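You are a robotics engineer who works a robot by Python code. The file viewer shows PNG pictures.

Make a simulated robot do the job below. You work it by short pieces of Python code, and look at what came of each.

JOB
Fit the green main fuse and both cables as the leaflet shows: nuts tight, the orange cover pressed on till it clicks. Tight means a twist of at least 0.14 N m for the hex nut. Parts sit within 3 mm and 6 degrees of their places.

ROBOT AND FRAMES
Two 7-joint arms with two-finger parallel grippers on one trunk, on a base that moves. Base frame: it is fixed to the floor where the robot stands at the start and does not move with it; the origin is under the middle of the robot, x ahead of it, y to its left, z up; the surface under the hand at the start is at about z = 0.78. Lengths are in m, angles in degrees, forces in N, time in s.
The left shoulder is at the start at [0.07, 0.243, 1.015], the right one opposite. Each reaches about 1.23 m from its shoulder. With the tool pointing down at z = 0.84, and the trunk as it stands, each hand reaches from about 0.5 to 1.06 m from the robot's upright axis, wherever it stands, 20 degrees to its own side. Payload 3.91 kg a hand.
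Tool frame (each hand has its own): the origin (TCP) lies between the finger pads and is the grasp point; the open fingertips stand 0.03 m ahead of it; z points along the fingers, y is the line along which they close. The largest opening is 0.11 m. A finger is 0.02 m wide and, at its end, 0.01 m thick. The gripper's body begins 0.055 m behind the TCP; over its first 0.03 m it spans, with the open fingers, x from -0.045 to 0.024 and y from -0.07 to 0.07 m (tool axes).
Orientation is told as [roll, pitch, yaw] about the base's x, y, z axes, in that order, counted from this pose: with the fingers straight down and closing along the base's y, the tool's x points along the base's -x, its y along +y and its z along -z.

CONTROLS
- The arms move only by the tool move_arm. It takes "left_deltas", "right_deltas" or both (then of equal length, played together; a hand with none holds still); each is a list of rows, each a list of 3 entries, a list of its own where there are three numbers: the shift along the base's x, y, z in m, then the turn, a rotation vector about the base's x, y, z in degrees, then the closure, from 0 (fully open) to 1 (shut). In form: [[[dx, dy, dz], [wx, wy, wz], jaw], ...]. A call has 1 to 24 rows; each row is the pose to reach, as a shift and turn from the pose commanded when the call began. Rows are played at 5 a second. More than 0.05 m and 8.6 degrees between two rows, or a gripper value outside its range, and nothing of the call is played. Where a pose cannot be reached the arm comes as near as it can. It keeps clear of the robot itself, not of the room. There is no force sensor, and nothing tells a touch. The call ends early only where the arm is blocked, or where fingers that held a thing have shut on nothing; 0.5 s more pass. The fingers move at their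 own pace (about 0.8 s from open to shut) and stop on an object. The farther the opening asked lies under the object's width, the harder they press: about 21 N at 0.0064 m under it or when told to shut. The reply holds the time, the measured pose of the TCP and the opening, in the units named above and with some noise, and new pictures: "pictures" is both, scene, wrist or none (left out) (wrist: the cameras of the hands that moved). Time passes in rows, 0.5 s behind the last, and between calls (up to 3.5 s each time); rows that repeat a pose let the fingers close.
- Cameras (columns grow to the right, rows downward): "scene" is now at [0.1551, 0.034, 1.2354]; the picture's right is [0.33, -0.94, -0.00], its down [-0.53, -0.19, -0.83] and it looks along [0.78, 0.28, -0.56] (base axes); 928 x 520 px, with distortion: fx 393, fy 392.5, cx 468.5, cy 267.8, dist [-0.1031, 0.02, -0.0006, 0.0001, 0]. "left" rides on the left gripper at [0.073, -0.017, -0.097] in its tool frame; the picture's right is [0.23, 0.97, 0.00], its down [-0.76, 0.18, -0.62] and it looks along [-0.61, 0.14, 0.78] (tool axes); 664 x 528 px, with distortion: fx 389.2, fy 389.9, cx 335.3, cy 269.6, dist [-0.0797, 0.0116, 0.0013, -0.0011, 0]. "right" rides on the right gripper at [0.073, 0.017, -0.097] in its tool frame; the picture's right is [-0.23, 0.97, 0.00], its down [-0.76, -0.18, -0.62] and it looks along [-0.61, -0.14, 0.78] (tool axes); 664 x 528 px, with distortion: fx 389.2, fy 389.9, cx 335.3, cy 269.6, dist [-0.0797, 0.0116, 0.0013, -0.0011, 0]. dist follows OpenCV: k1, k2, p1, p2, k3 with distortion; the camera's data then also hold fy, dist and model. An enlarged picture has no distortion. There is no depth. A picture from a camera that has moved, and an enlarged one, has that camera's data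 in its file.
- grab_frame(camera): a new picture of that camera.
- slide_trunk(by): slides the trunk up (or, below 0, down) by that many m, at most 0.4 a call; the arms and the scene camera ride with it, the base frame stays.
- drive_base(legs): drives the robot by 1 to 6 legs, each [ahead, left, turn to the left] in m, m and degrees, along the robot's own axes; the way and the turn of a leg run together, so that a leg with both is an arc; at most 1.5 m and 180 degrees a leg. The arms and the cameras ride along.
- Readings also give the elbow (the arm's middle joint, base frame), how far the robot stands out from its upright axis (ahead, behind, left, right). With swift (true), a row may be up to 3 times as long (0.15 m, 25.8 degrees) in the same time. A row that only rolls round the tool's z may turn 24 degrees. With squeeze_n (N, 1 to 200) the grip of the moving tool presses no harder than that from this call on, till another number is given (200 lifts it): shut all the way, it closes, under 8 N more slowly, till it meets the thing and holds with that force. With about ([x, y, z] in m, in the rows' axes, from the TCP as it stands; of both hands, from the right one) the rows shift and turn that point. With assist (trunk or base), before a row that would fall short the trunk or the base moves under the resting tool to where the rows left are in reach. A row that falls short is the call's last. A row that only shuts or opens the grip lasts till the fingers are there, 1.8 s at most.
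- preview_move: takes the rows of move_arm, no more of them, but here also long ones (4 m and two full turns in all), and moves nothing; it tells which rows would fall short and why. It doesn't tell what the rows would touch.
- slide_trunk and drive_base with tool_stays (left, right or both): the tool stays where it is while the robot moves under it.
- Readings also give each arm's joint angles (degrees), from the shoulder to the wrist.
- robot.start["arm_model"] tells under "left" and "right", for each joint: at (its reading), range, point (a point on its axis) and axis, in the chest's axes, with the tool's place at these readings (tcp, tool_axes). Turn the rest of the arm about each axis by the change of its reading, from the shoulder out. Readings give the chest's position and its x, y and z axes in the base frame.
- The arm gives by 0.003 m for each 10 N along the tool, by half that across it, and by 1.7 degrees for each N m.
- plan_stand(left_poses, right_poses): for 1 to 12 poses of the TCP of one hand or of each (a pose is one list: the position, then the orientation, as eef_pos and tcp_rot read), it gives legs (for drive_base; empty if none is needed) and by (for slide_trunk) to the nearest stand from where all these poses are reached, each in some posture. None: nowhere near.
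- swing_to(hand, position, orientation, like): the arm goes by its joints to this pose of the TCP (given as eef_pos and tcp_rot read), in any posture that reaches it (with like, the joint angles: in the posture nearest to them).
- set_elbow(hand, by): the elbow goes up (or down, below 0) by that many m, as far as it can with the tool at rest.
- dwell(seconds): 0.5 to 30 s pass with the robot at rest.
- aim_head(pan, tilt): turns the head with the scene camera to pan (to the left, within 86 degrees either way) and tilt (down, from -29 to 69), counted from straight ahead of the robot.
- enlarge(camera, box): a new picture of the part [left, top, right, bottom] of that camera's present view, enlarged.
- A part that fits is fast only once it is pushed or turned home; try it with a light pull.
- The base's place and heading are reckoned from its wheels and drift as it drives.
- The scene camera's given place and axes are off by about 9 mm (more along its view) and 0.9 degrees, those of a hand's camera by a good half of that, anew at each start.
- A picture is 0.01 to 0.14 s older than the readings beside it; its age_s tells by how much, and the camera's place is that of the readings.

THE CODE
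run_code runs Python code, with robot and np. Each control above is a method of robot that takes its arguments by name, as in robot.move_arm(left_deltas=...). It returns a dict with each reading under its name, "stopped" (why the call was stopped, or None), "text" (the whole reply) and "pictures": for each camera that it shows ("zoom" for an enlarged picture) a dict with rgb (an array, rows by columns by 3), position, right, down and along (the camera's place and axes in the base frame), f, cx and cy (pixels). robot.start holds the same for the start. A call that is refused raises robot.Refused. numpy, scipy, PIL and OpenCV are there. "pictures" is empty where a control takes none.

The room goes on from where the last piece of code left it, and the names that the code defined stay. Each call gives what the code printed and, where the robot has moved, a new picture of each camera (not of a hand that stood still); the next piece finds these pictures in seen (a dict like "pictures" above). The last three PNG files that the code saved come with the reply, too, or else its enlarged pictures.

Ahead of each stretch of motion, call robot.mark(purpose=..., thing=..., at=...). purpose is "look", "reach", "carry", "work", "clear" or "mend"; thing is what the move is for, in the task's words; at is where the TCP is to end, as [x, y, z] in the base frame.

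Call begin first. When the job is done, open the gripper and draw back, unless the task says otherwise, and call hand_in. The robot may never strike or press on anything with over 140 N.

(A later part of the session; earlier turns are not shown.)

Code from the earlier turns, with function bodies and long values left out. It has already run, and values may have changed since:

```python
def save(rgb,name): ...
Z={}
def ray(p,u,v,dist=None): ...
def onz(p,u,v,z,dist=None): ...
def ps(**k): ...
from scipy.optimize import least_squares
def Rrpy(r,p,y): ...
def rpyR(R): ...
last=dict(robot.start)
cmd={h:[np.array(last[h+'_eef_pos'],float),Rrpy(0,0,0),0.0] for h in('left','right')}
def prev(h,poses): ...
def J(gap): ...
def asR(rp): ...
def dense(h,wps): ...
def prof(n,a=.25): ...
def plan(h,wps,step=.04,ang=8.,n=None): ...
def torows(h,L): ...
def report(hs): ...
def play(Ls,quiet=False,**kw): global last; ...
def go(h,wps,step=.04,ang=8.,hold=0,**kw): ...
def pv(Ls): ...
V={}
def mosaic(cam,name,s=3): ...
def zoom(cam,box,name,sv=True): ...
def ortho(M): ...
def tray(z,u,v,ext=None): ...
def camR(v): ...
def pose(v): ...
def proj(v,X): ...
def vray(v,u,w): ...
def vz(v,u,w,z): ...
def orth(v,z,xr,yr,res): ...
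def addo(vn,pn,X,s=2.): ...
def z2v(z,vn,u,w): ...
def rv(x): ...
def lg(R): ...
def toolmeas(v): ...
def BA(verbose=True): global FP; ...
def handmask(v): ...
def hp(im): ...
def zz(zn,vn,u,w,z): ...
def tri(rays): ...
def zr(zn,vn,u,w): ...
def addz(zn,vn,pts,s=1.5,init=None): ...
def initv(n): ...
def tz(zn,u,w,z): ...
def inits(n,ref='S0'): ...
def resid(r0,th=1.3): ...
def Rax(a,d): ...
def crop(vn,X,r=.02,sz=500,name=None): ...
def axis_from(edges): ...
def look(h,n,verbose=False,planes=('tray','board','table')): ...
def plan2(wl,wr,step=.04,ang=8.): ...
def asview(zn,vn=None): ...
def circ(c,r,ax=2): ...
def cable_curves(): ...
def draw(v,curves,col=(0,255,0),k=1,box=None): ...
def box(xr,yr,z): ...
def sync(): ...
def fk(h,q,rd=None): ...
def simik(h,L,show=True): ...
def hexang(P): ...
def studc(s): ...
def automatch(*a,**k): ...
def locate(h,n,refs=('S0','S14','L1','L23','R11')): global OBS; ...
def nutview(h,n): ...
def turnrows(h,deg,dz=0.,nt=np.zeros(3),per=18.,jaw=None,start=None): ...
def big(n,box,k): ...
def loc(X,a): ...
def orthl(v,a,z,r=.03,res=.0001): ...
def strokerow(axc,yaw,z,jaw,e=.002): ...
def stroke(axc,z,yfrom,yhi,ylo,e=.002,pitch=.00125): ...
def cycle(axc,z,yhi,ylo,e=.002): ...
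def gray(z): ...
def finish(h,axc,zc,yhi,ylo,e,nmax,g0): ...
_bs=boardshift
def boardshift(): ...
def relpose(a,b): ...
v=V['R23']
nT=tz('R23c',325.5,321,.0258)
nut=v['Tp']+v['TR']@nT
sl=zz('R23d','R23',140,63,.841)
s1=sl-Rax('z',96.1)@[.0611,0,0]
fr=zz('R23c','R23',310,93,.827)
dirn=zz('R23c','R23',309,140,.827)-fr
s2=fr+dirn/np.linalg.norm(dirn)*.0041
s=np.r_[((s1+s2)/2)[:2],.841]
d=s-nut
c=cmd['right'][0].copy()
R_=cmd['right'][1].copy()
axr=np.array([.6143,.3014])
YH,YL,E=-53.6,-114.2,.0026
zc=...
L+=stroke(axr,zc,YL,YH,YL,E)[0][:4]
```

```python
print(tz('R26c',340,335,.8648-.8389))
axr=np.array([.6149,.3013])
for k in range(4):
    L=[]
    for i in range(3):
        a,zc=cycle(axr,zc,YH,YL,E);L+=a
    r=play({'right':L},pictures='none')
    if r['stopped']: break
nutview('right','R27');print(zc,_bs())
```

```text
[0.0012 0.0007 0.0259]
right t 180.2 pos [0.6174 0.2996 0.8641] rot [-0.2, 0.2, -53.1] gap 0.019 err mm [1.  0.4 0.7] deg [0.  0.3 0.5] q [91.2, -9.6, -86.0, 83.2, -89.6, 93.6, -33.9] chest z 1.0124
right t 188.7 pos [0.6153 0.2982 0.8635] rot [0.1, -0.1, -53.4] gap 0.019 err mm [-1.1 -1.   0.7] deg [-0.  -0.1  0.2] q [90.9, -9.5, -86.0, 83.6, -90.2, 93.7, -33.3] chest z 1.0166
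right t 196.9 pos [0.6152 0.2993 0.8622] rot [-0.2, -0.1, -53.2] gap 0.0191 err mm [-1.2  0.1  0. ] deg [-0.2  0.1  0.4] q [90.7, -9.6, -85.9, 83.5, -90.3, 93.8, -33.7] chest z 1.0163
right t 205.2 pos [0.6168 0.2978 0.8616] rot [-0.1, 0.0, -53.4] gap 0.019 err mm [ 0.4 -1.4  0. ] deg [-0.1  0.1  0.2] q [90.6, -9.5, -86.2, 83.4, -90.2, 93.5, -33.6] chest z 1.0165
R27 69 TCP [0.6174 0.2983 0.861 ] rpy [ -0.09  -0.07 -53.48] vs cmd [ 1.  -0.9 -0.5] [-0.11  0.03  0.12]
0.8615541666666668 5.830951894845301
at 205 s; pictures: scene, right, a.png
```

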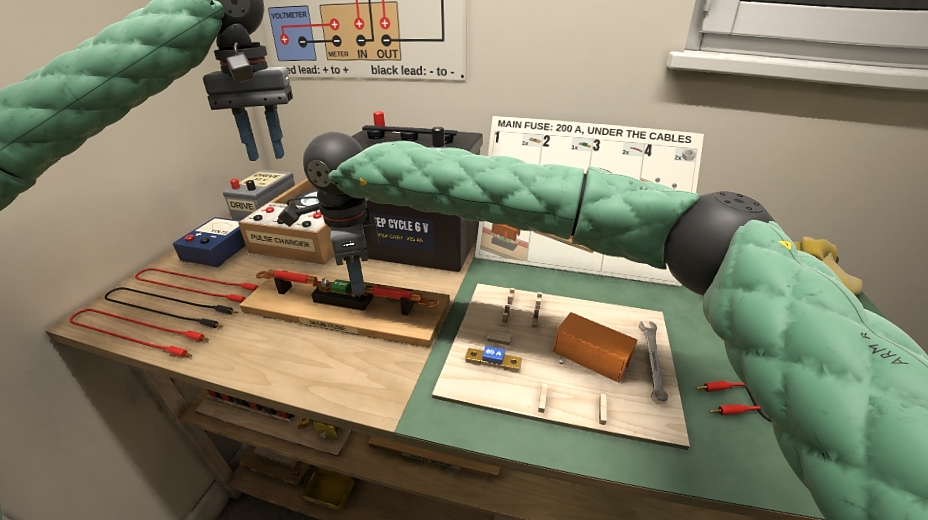

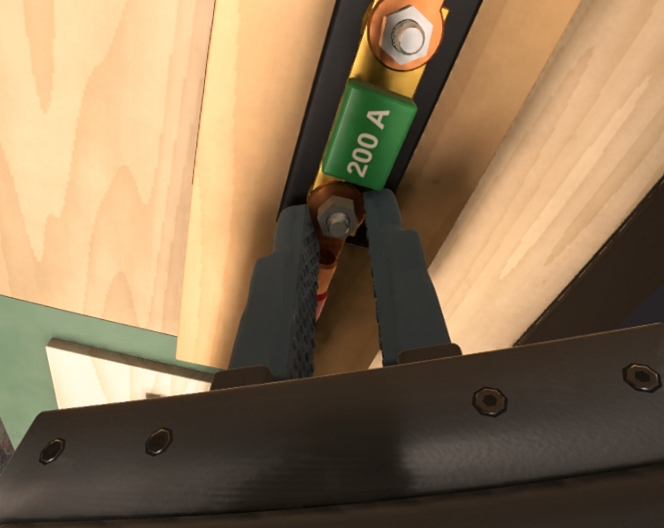

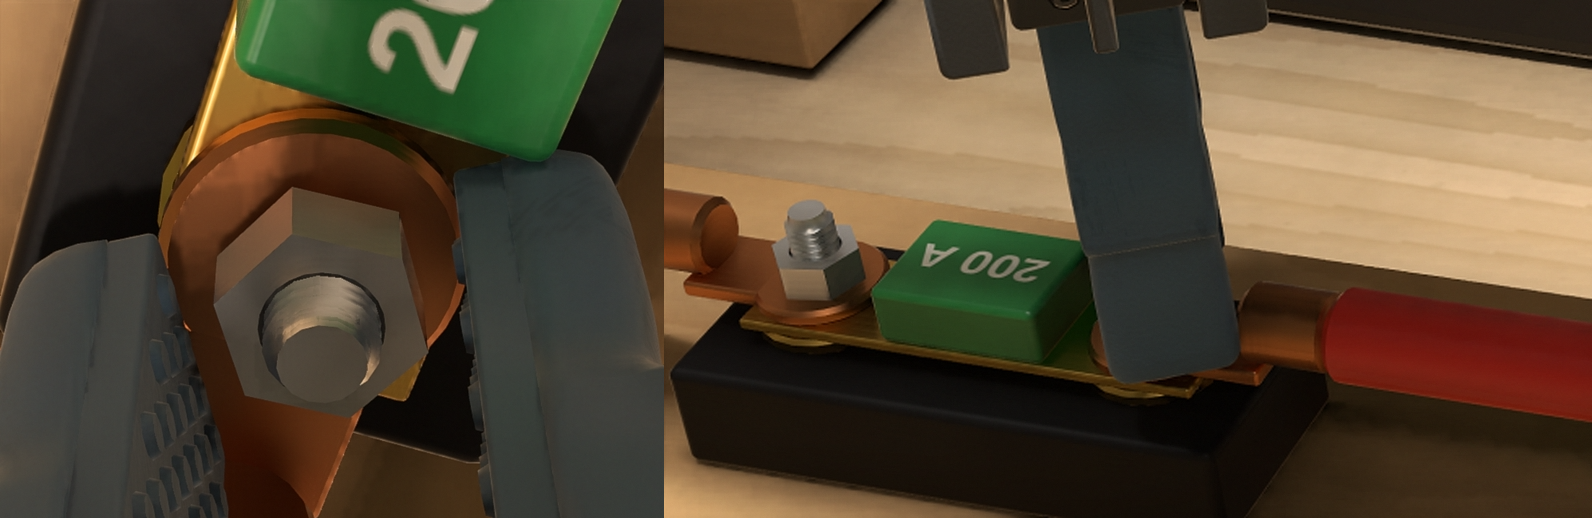

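```python
zc+=.0006
L=[]
for i in range(14):
    a,zc=cycle(axr,zc,YH,YL,E);L+=a
L=L[:-4]
for k in range(0,len(L),24):
    r=play({'right':L[k:k+24]},pictures='none')
    if r['stopped']: break
nutview('right','R28');print(zc,_bs());save(big('R28s',[370,200,610,410],4),'b.png')
```

```text
right t 213.3 pos [0.6175 0.2986 0.8612] rot [0.0, -0.2, -53.3] gap 0.019 err mm [ 1.1 -0.6 -0.3] deg [-0.2 -0.1  0.3] q [90.8, -9.5, -86.3, 83.4, -90.1, 93.6, -33.8] chest z 1.0169
right t 221.6 pos [0.6168 0.2989 0.8619] rot [-0.1, 0.1, -53.4] gap 0.0192 err mm [ 0.4 -0.3  1. ] deg [0.  0.1 0.2] q [90.8, -9.5, -86.2, 83.5, -90.0, 93.4, -33.5] chest z 1.0151
right t 229.4 pos [0.6172 0.2989 0.8615] rot [0.0, 0.0, -53.5] gap 0.0194 err mm [ 0.8 -0.3  1.2] deg [0.  0.  0.1] q [90.8, -9.5, -86.3, 83.4, -90.1, 93.4, -33.5] chest z 1.0169
right t 237.5 pos [0.6161 0.2985 0.8586] rot [0.1, -0.1, -53.5] gap 0.0194 err mm [-0.3 -0.7 -1. ] deg [-0.  -0.1  0.1] q [90.7, -9.5, -86.1, 83.5, -90.3, 93.6, -33.4] chest z 1.0145
right t 241.8 pos [0.6137 0.2985 0.8588] rot [0.0, 0.0, -113.9] gap 0.0123 err mm [-0.1 -0.4 -0.4] deg [0.  0.  0.3] q [90.4, -9.5, -85.9, 83.9, -90.6, 93.7, 27.4] chest z 1.0151
R28 41 TCP [0.6143 0.2982 0.8594] rpy [  -0.02   -0.15 -113.93] vs cmd [ 0.4 -0.7  0.2] [-0.13  0.08  0.27]
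0.8592083333333337 6.082762530298219
at 242 s; pictures: scene, right, a.png, b.png
```

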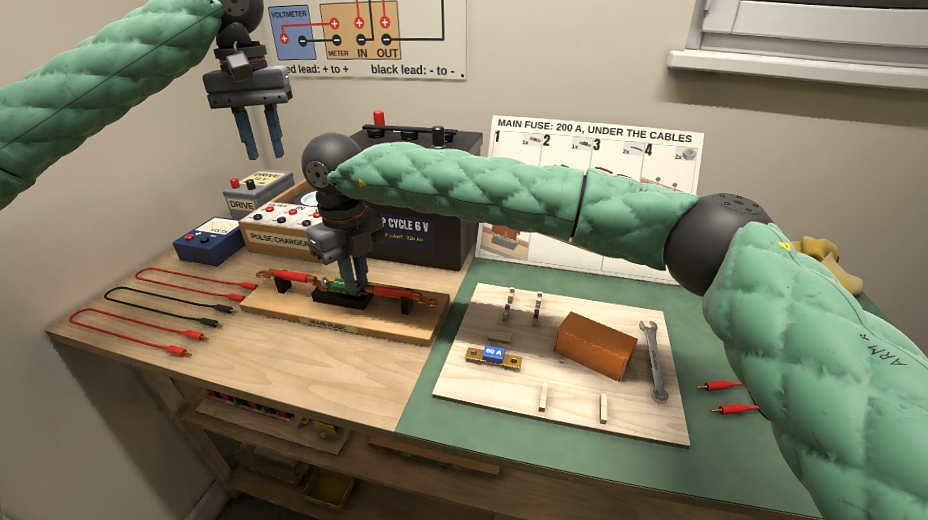

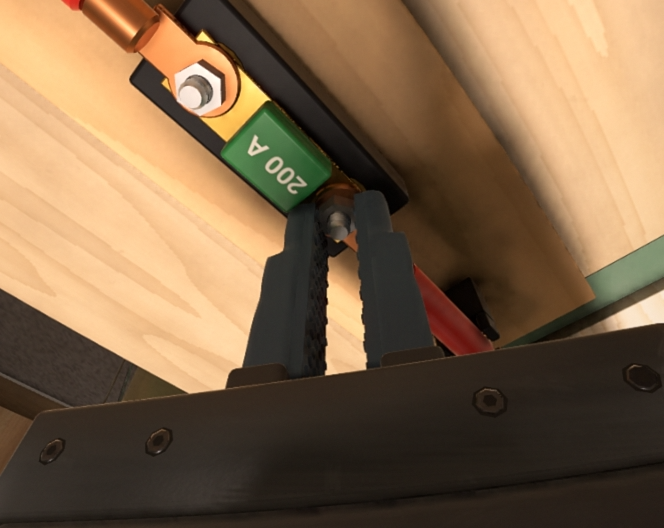

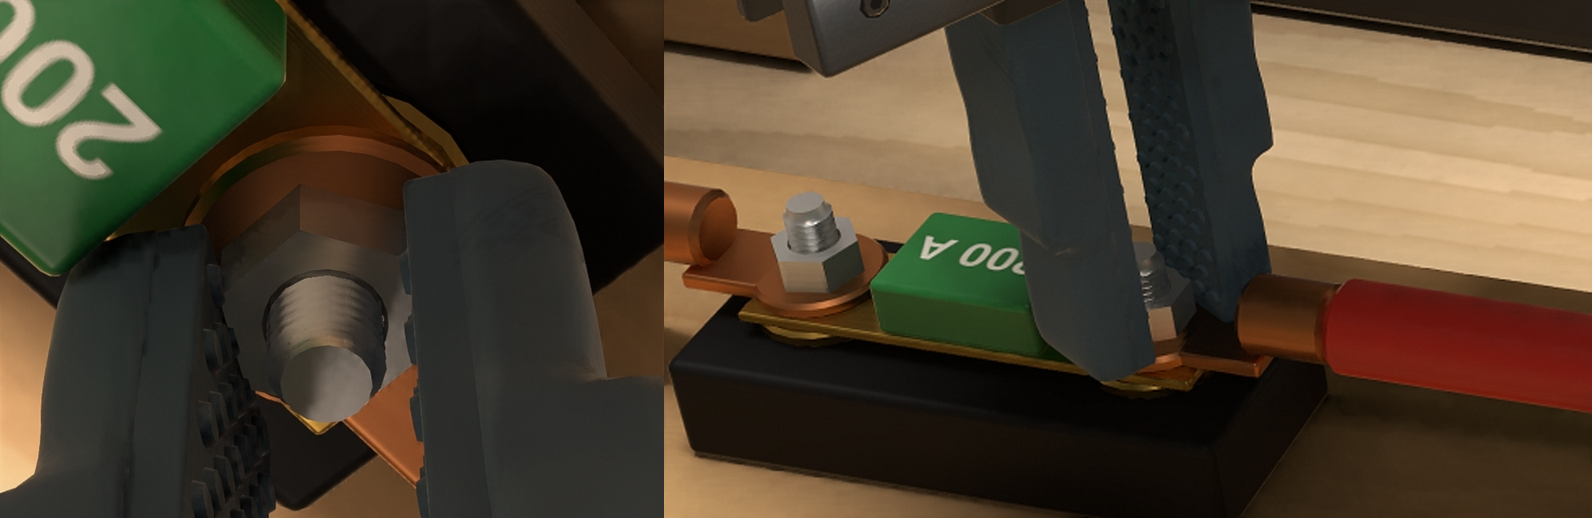

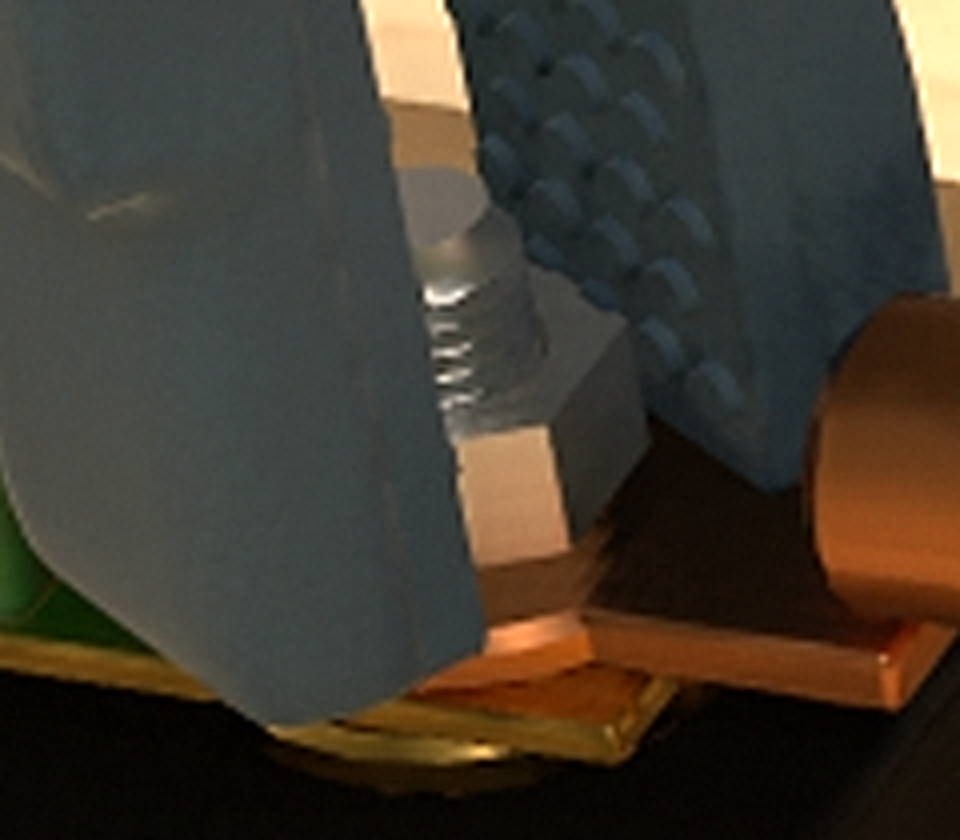

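```python
refz=zoom('scene',[380,280,500,375],'bref',False)
zc,done=finish('right',axr,zc-.0001,YH,YL,E,4,.0123)
nutview('right','R29');print(zc,done)
```

```text
right t 244.5 pos [0.6152 0.2995 0.8591] rot [0.1, -0.4, -83.9] gap 0.0122 err mm [ 0.   0.8 -0. ] deg [-0.4 -0.1  0. ] q [91.0, -9.6, -86.5, 83.5, -89.9, 93.5, -2.9] chest z 1.0154
0 board shift px 0.0
right t 245.2 pos [0.6149 0.2999 0.8596] rot [-0.2, -0.3, -114.0] gap 0.0122 err mm [1.1 1.  0.7] deg [-0.2  0.3  0.2] q [90.2, -9.6, -85.9, 83.6, -90.5, 93.9, 27.2] chest z 1.0165
0 board shift px 0.3333333333333333
right t 248.3 pos [0.6148 0.2989 0.8599] rot [-0.1, -0.1, -83.5] gap 0.0136 err mm [-0.4  0.2  1. ] deg [-0.1  0.1  0.4] q [90.8, -9.5, -86.2, 83.6, -90.2, 93.5, -3.3] chest z 1.014
1 board shift px 0.3333333333333333
R29 66 TCP [0.6161 0.2983 0.8592] rpy [ -0.01  -0.09 -83.55] vs cmd [ 1.  -0.4  0.3] [-0.09 -0.    0.35]
0.858897916666667 True
at 248 s; pictures: scene, right, a.png
```

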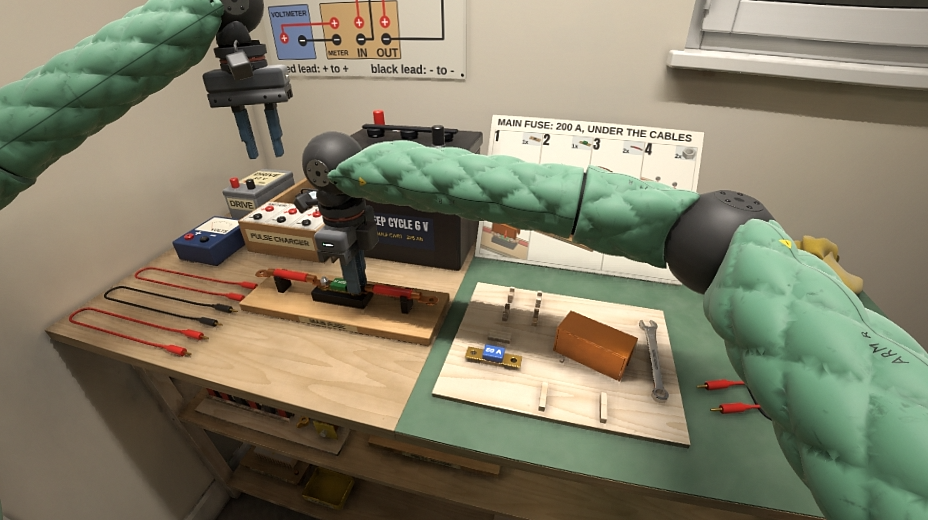

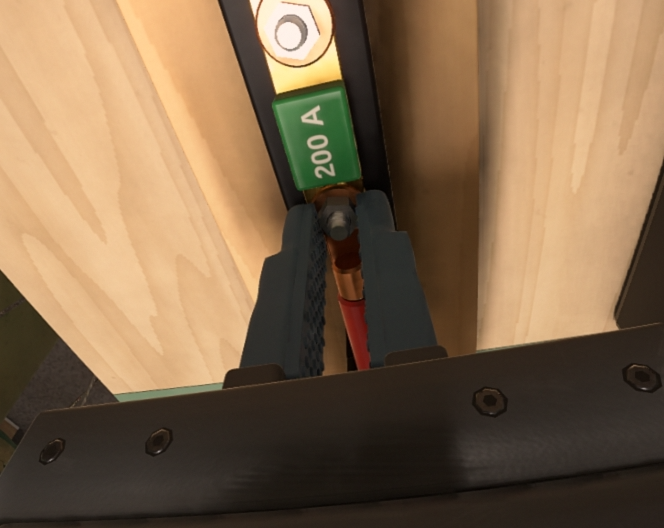

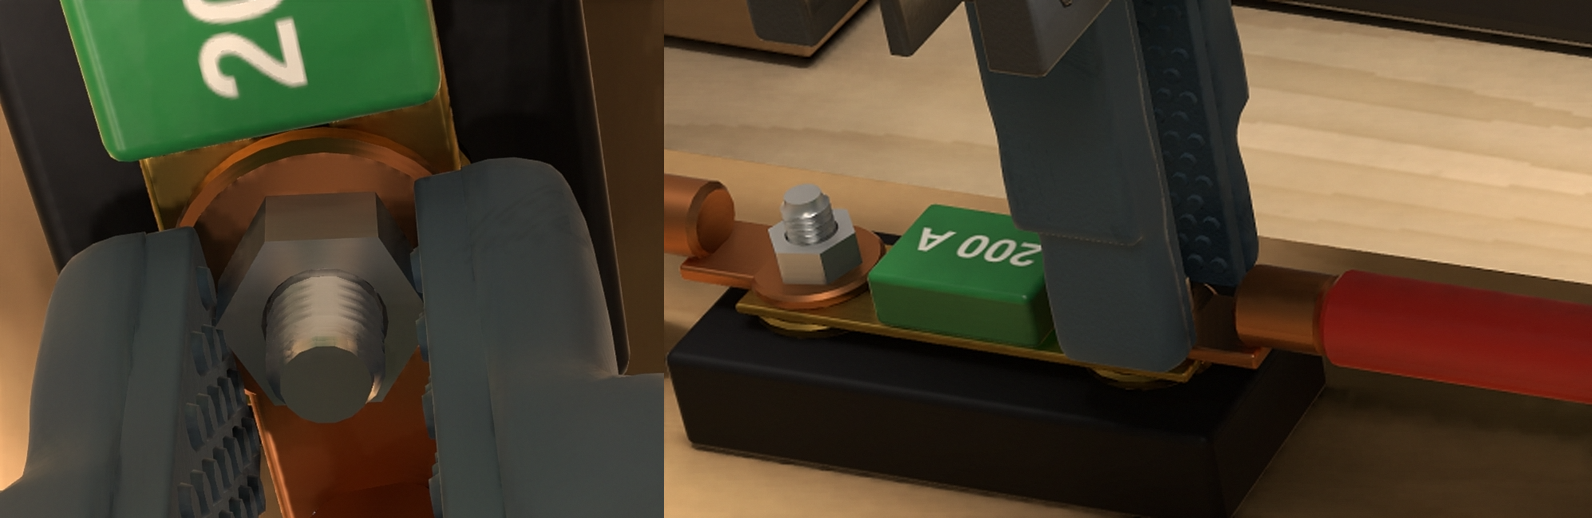

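```python
robot.mark(purpose='clear',thing='hex nut on the right stud',at=list(cmd['right'][0]+[0,0,.04]))
r=go('right',[(cmd['right'][0],None,J(.024))],pictures='none')
nutview('right','R30');relpose('R29','R30')
cv=np.array([.6275,-.0985,.8355]);Rc_=Rrpy(0,0,-106.7);c=cmd['right'][0].copy()
L=plan('right',[(c+[0,-.002,.035],None),([.622,.1,.925],[0,0,-97],J(.06)),(cv+[0,.012,.075],Rc_,J(.072)),(cv+[0,0,.055],Rc_)],step=.042)
t=robot.preview_move(right_deltas=torows('right',L))['text'];print(t,len(L))
if t.startswith('every'):
    robot.mark(purpose='reach',thing='orange cover',at=list(cv+[0,0,.008]))
    r=play({'right':L},pictures='none')
    locate('right','R31',refs=('S0','S14','R2','R20'));zoom('right',[200,20,480,340],'R31c');zoom('scene',[295,255,395,315],'S40')
```

```text
rows 1
right t 249.3 pos [0.617  0.2993 0.8588] rot [0.0, -0.2, -83.7] gap 0.0237 err mm [ 1.8  0.6 -0.1] deg [-0.2 -0.   0.2] q [90.8, -9.6, -86.3, 83.4, -90.2, 93.5, -3.2] chest z 1.014
R30 69 TCP [0.6165 0.2989 0.8588] rpy [ -0.01  -0.19 -83.75] vs cmd [ 1.4  0.2 -0.1] [-0.19 -0.01  0.15]
433 shift mm [ 1.071   1.5338 -1.0698] turn deg [-0.3595  0.0908 -0.2105] 0.9230852327645493
every row is in reach 14
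right t 252.5 pos [ 0.6261 -0.0969  0.8898] rot [0.2, -0.1, -106.6] gap 0.0707 err mm [-1.4  1.6 -0.7] deg [-0.2 -0.2  0.1] q [89.5, 32.4, -81.2, 118.3, -86.9, 97.6, 12.7] chest z 1.0138
R31 16 TCP [ 0.6264 -0.098   0.8905] rpy [   0.14   -0.09 -106.6 ] vs cmd [-1.1  0.5 -0. ] [-0.13 -0.11  0.1 ]
at 253 s; pictures: scene, right, a.png, R31c.png, S40.png
```

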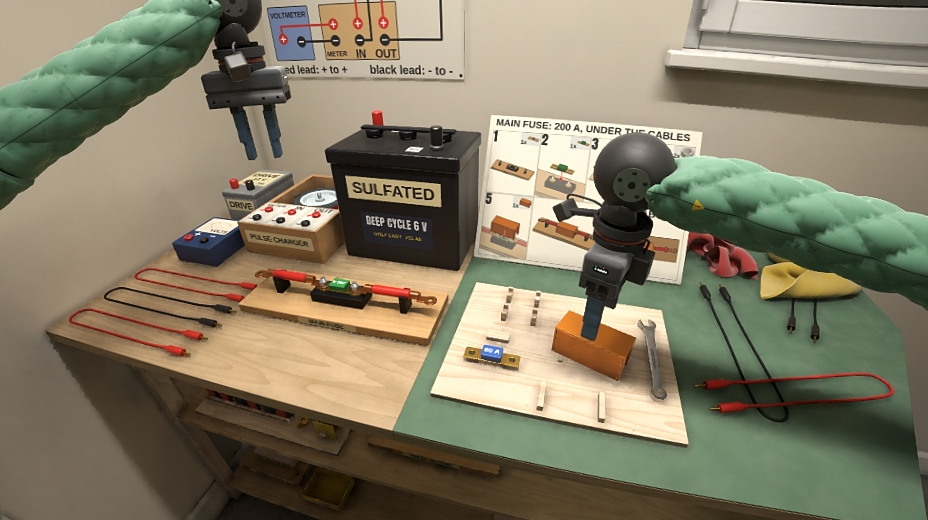

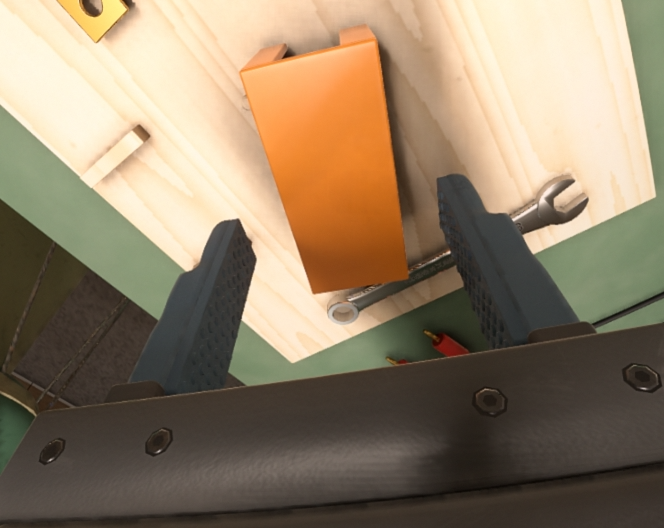

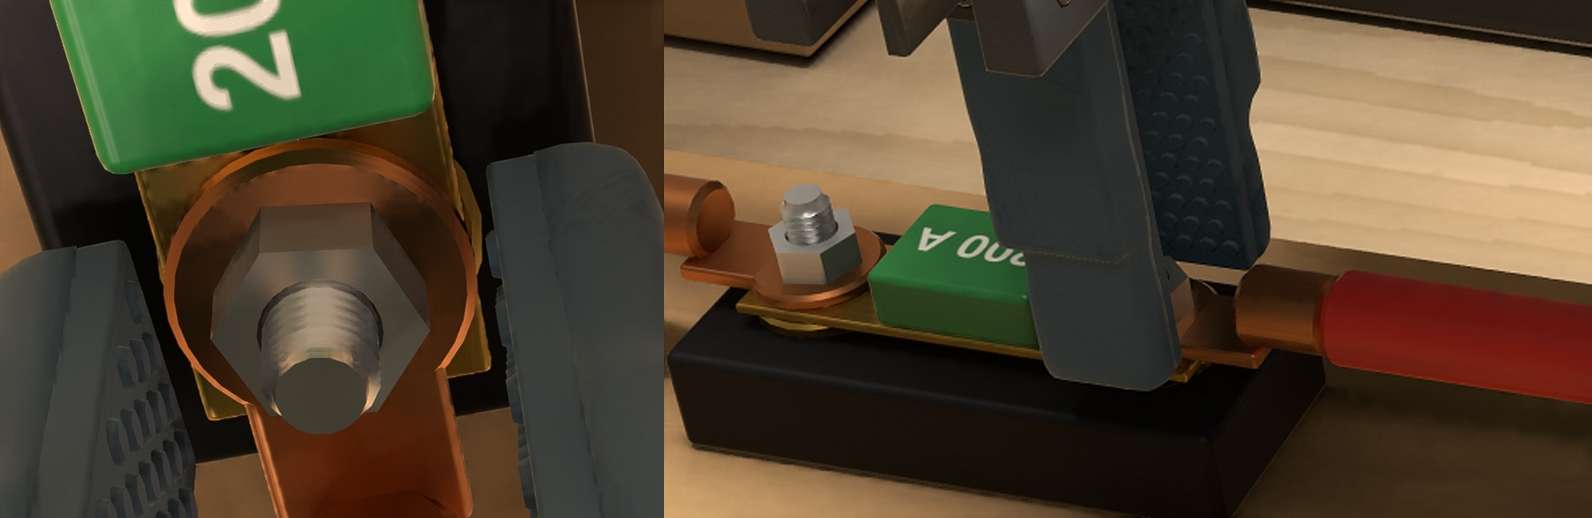

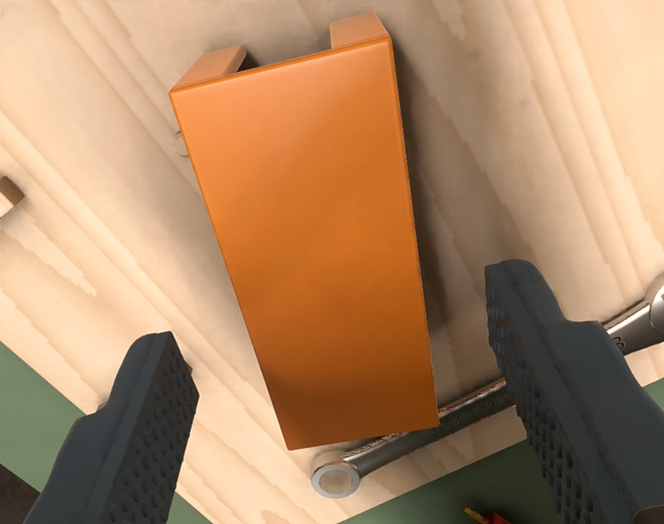

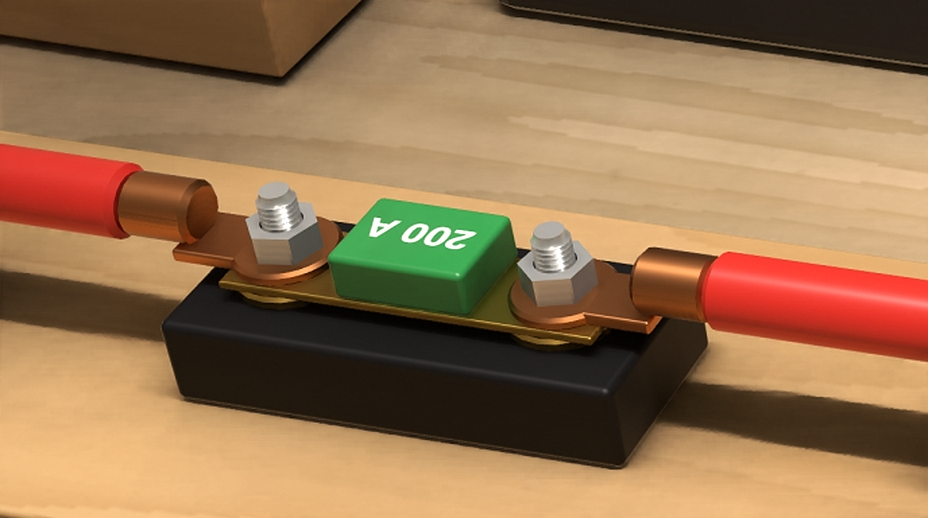

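```python
T=[tri([zr('R31c','R31',*a),zr('p3','S0',*b)]) for a,b in(((168,92),(102,251)),((390,36),(160,148)),((439,428),(582,311)),((288,451),(545,435)))]
C=np.array([t[0] for t in T]);print(C,[t[1] for t in T],C.mean(0),[np.linalg.norm(C[i]-C[i-1]) for i in range(4)])
d=C[0]+C[1]-C[2]-C[3];yw=np.degrees(np.arctan2(d[1],d[0]))-180;print(yw)
print('slot',[zz('R31c','R31',*q,.7892) for q in((205,53),(243,44),(330,23),(375,12))])
Bk=np.array([zz('L1s','L1',*q,.8195) for q in((30,289),(566,65),(605,286),(109,476))]);print('block',[np.linalg.norm(Bk[i]-Bk[i-1]) for i in range(4)],Bk.mean(0))
tgt=np.r_[C.mean(0)[:2],.8435]
r=go('right',[(tgt-np.array([-.0008,0,.0005]),[0,0,yw],J(.064))],step=.018,pictures='none')
locate('right','R32',refs=('S0','S14','R2','R20'));zoom('right',[150,10,500,380],'R32c')
```

```text
[[ 0.6184 -0.0397  0.836 ]
 [ 0.6653 -0.054   0.8365]
 [ 0.6331 -0.1556  0.8382]
 [ 0.5868 -0.1413  0.8373]] [[np.float64(0.18), np.float64(0.18)], [np.float64(0.19), np.float64(0.19)], [np.float64(0.29), np.float64(0.29)], [np.float64(0.21), np.float64(0.21)]] [ 0.6259 -0.0977  0.837 ] [np.float64(0.10644274866739539), np.float64(0.049022970514724006), np.float64(0.10657346224357357), np.float64(0.048514150268013014)]
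-107.41716839610335
slot [array([ 0.62  , -0.0394,  0.7892]), array([ 0.6304, -0.0428,  0.7892]), array([ 0.6537, -0.0503,  0.7892]), array([ 0.6654, -0.054 ,  0.7892])]
block [np.float64(0.04067324891833862), np.float64(0.09887688691639504), np.float64(0.04038446455611429), np.float64(0.09879799064221599)] [0.6116 0.3316 0.8195]
rows 4
right t 253.7 pos [ 0.6269 -0.098   0.8429] rot [0.0, -0.2, -107.1] gap 0.0657 err mm [ 0.2 -0.3 -0.1] deg [-0.2  0.1  0.3] q [87.1, 32.7, -84.0, 118.7, -90.5, 95.1, 13.0] chest z 1.0135
R32 8 TCP [ 0.6263 -0.098   0.8431] rpy [   0.08   -0.2  -107.07] vs cmd [-0.4 -0.3  0.1] [-0.22 -0.02  0.35]
at 254 s; pictures: scene, right, R32c.png
```

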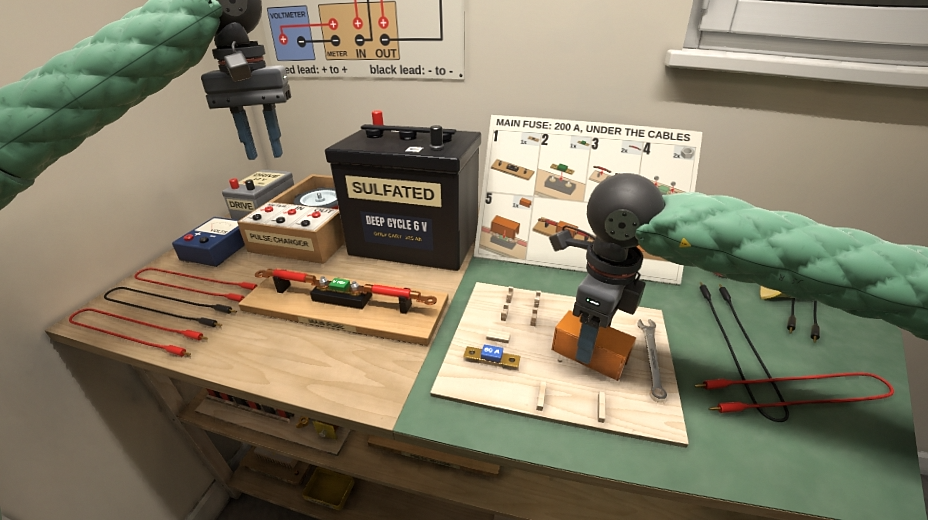

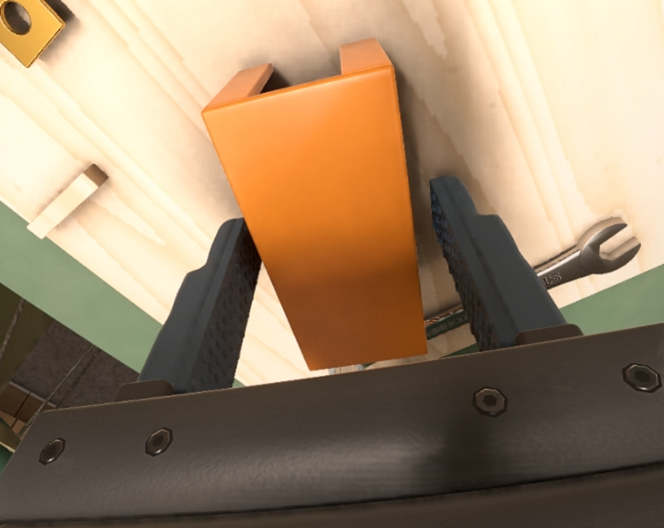

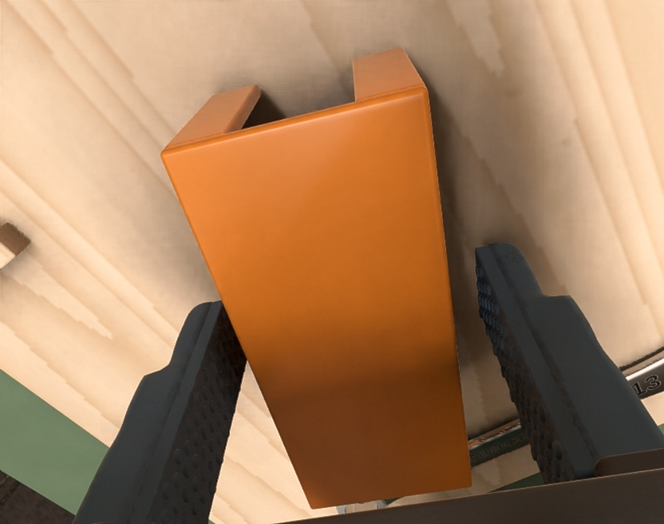

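```python
r=go('right',[(cmd['right'][0],None,1.)],pictures='none')
zoom('right',[150,10,500,380],'R33c',False)
print(np.array([tz('R32c',*q,.0063) for q in((160,153),(427,84),(472,486),(311,510))]))
vs=asview('S40');a,b=vz(vs,274,191,.841),vz(vs,549,231,.841);print(a,b,np.degrees(np.arctan2(*(a-b)[[1,0]])))
bc=np.array([.6125,.3317,.80]);Rt=Rrpy(0,0,-84.0);pt=bc+[0,0,.054+.047]-np.array([.0005,-.0003,0])
c=cmd['right'][0].copy()
L=plan('right',[(c+[0,.006,.055],None),([.62,.12,.925],[0,0,-93]),(pt+[0,-.014,.018],Rt),(pt,Rt)],step=.038)
t=robot.preview_move(right_deltas=torows('right',L))['text'];print(t,len(L))
if t.startswith('every') and .045<last['right_finger_gap']<.051:
    robot.mark(purpose='carry',thing='orange cover onto the fuse holder',at=list(bc+[0,0,.054]))
    r=play({'right':L},pictures='none')
    locate('right','R34');zoom('right',[150,10,500,380],'R34c');zoom('right',[190,10,420,130],'R34d');zoom('scene',[285,235,405,320],'S41')
```

```text
rows 1
right t 254.9 pos [ 0.6263 -0.0984  0.8426] rot [0.0, 0.1, -107.4] gap 0.0484 err mm [-0.4 -0.7 -0.4] deg [ 0.1 -0.   0. ] q [87.0, 32.7, -83.8, 118.7, -90.5, 95.0, 13.4] chest z 1.0135
[[ 0.0536 -0.0248  0.0063]
 [ 0.0539  0.0244  0.0063]
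 [-0.0538  0.0236  0.0063]
 [-0.0542 -0.0254  0.0063]]
[0.6098 0.3622 0.841 ] [0.616  0.3016 0.841 ] 95.89081521941401
every row is in reach 17
right t 259.4 pos [0.6117 0.3316 0.9001] rot [0.1, -0.1, -83.9] gap 0.0484 err mm [-0.3 -0.4 -0.9] deg [-0.1 -0.1  0.1] q [93.5, -13.2, -84.2, 79.0, -88.2, 95.3, -3.6] chest z 1.0142
R34 64 TCP [0.6122 0.331  0.9007] rpy [  0.14  -0.15 -83.99] vs cmd [ 0.2 -1.  -0.3] [-0.13 -0.15  0.01]
at 259 s; pictures: scene, right, R34c.png, R34d.png, S41.png
```

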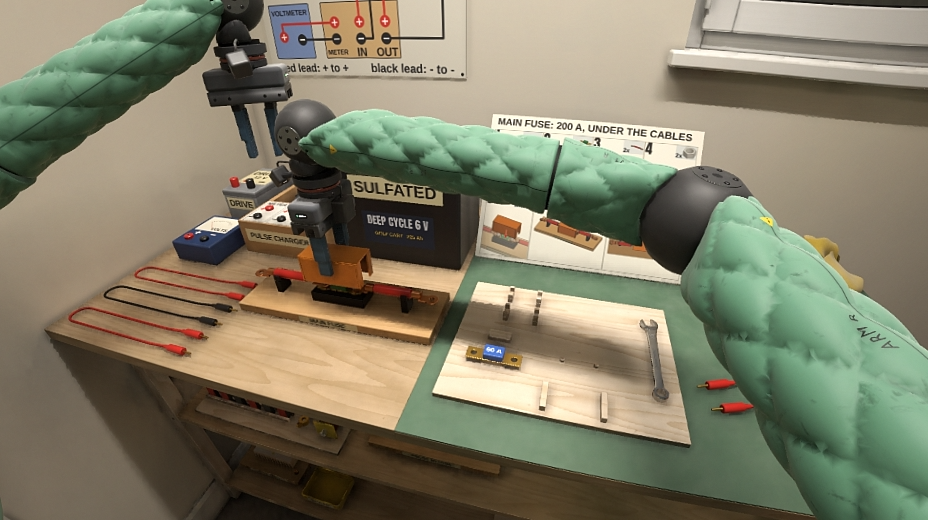

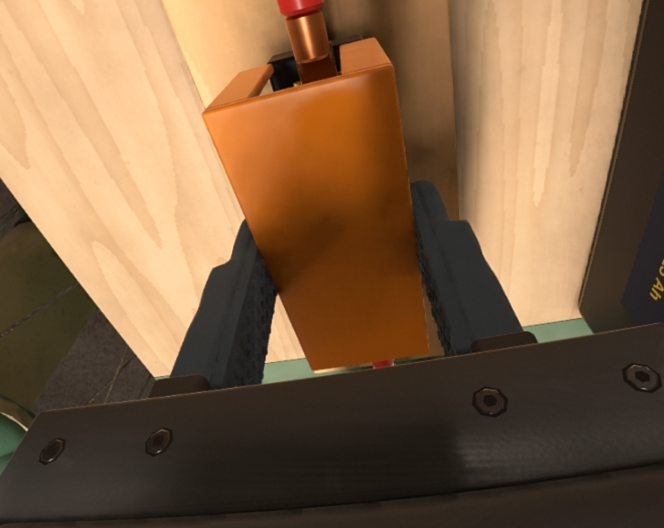

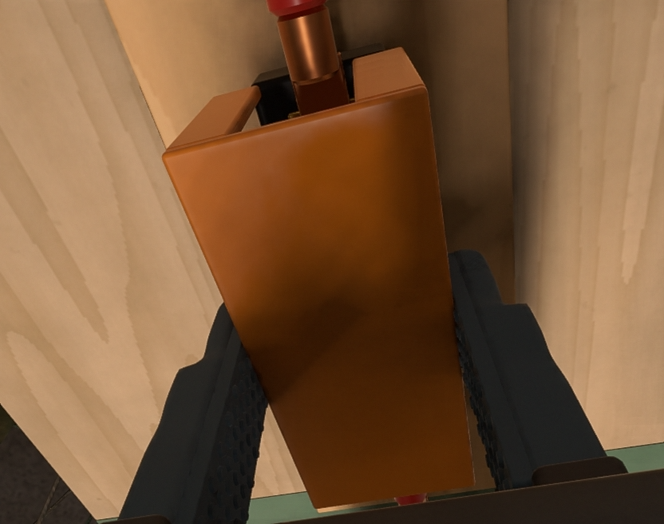

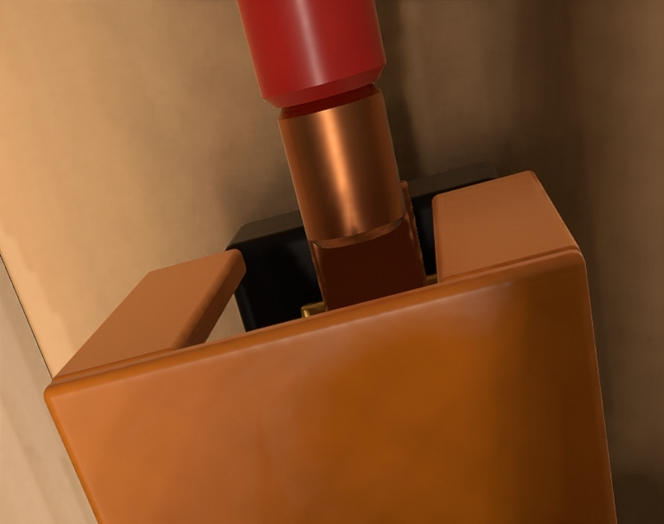

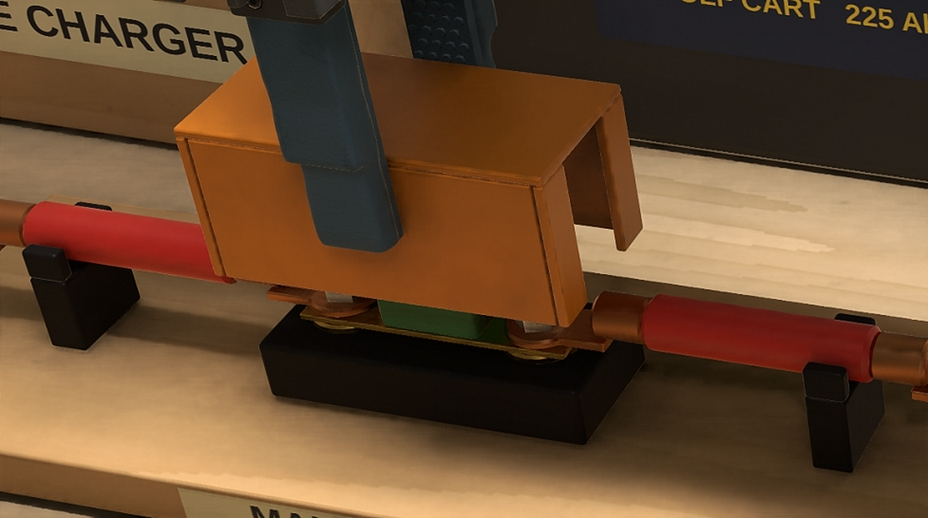

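```python
def boxedges(p,R,Lx,W,H):
    c=lambda a,b,t: p+R@[a*Lx/2,b*W/2,-t*H]
    return [np.array([c(1,1,t),c(1,-1,t),c(-1,-1,t),c(-1,1,t),c(1,1,t)]) for t in(0,1)]+[np.array([c(a,b,0),c(a,b,1)]) for a in(1,-1) for b in(1,-1)]
vc=asview('R34c','R34');vd=asview('R34d','R34');vs=asview('S41');vs0=(vs['Pt'].copy(),vs['PR'].copy())
oc=[(vc,(1,-1,1),(162,153)),(vc,(1,1,1),(427,84)),(vc,(-1,1,1),(475,485)),(vc,(-1,-1,1),(314,509)),(vd,(1,-1,1),(42,387)),(vd,(1,1,1),(584,248)),(vd,(1,-1,0),(149,271)),(vd,(1,1,0),(532,169)),
(vs,(1,-1,1),(173,129)),(vs,(-1,-1,1),(540,179)),(vs,(-1,1,1),(621,85)),(vs,(1,-1,0),(215,276)),(vs,(-1,-1,0),(566,329)),(vs,(-1,1,0),(642,226))]
ob=[(vs,(1,-1,0),(273,396)),(vs,(-1,-1,0),(586,444)),(vs,(1,-1,1),(258,344)),(vs,(-1,-1,1),(577,388)),(vs,(-1,1,0),(646,363)),(vd,(1,-1,0),(243,225)),(vd,(1,1,0),(489,161)),(vd,(1,-1,1),(226,247)),(vd,(1,1,1),(498,172))]
def un(x): return (x[:3],rv(x[3:6])@Rt,*x[6:9]),(np.r_[x[9:11],.80],Rax('z',np.degrees(x[11]))@Rt,*x[12:15])
def f(x):
    vs['Pt']=vs0[0]+x[15:18];vs['PR']=rv(x[18:21])@vs0[1];out=[]
    for O,(p,R,Lx,W,H) in zip((oc,ob),un(x)):
        for v,(a,b,t),q in O: out+=list((proj(v,p+R@[a*Lx/2,b*W/2,-t*H])-q)/1.2)
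    return np.r_[out,x[15:18]/.001,x[18:21]/.0015,(x[12:15]-[.099,.0407,.0195])/.0003]
s=least_squares(f,np.r_[.612,.331,.847,0,0,0,.1065,.0487,.0475,.6125,.3317,0,.099,.0405,.0195,np.zeros(6)],x_scale=.001,loss='soft_l1');f(s.x);A,B=un(s.x)
print('cover',A[0],rpyR(A[1]),'tilt vec',np.degrees(s.x[3:6]),np.array(A[2:]));print('block',B[0],rpyR(B[1]),np.array(B[2:]),np.round(s.fun,1))
covT=(V['R34']['TR'].T@(A[0]-V['R34']['Tp']),V['R34']['TR'].T@A[1]);print(covT[0],np.degrees(lg(covT[1])))
save(np.hstack([draw(vd,boxedges(*A)+boxedges(*B))[:518],draw(vs,boxedges(*A)+boxedges(*B))]),'a.png')
```

```text
cover [0.6123 0.3314 0.8465] [ -0.0578  -0.0275 -83.8251] tilt vec [-0.0334  0.0545  0.1748] [0.1067 0.0485 0.0485]
block [0.6136 0.3321 0.8   ] [  0.       0.     -83.5171] [0.099  0.0402 0.0195] [-0.7 -0.1  0.   1.1  0.3 -0.3  0.5 -0.3  0.3 -0.7 -0.1  0.4 -1.   0.1  0.5 -0.2 -0.3  0.  -0.3 -0.2 -1.3 -0.2  0.1 -0.1  1.4 -0.8  0.6  2.6 -0.1
  0.1  0.8  0.4 -0.1 -0.6 -0.1  2.5 -0.5 -2.8 -0.3 -0.7  0.8 -4.1 -0.   0.8 -0.3  1.5  0.1 -0.1  0.3 -0.  -0.4  0.  -0.1 -1.5 -0.1]
[0.0005 0.     0.0542] [ 0.1948  0.121  -0.1659]
at 259 s; pictures: a.png
```

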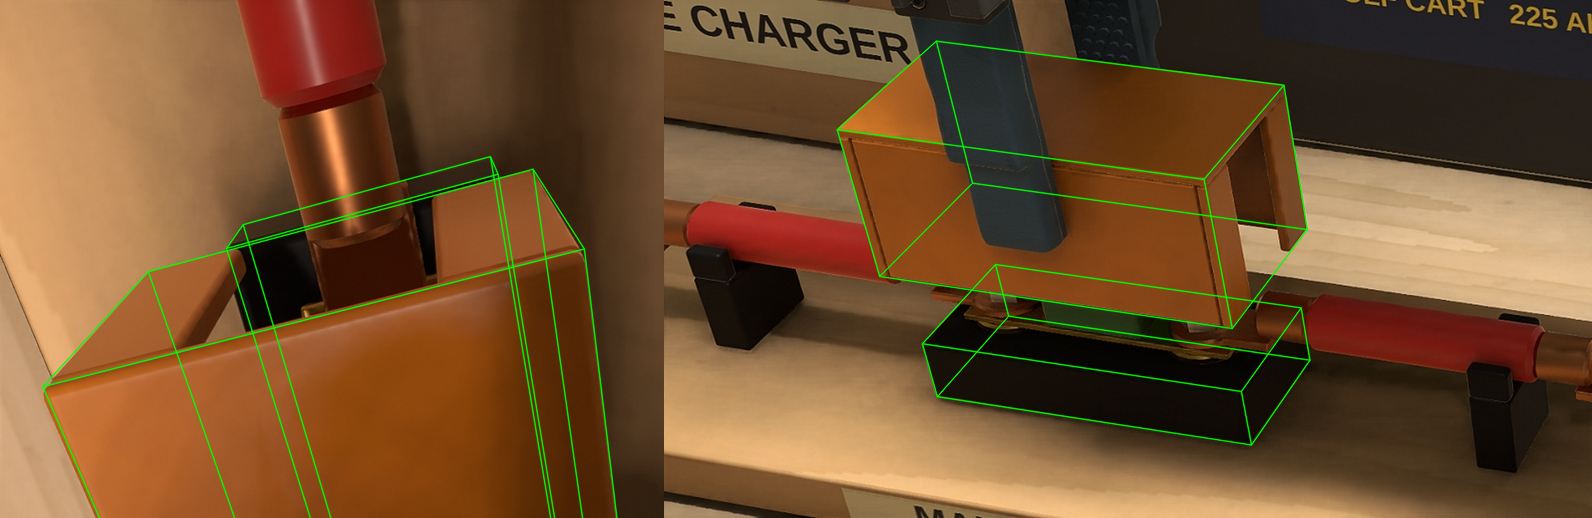

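```python
r=go('right',[(cmd['right'][0]+[.0008,.0003,-.0245],[0,0,-83.9])],step=.01,pictures='none')
def coverview(n):
    locate('right',n);zoom('right',[190,10,420,130],n+'d',False);zoom('scene',[295,250,395,315],n+'s',False)
    v=V[n];A_=(v['Tp']+v['TR']@covT[0],v['TR']@covT[1],*A[2:]);print('cover bottom centre',A_[0],rpyR(A_[1]))
    g=lambda im: np.clip(255*(im/255.)**.65,0,255).astype(np.uint8)
    save(np.hstack([g(Z[n+'d']['rgb'][:518]),g(Z[n+'s']['rgb'])]),'a.png');return A_
A_=coverview('R35')
vd=asview('R35d','R35');vd['rgb']=np.clip(255*(vd['rgb']/255.)**.6,0,255).astype(np.uint8);save(draw(vd,boxedges(np.r_[A_[0][:2],.80],A_[1],.099,.0405,.0195)[:2],k=2),'b.png')
```

```text
rows 4
right t 260.7 pos [0.6121 0.3305 0.8765] rot [0.1, -0.2, -83.9] gap 0.0484 err mm [-0.7 -1.8 -0. ] deg [-0.2 -0.1  0. ] q [92.3, -13.0, -85.6, 79.4, -89.2, 94.0, -3.5] chest z 1.0143
R35 53 TCP [0.6129 0.3302 0.8767] rpy [  0.14  -0.15 -84.02] vs cmd [ 0.1 -2.1  0.2] [-0.14 -0.16 -0.12]
cover bottom centre [0.613  0.3306 0.8225] [ -0.0508  -0.0318 -83.8514]
at 261 s; pictures: scene, right, a.png, b.png
```

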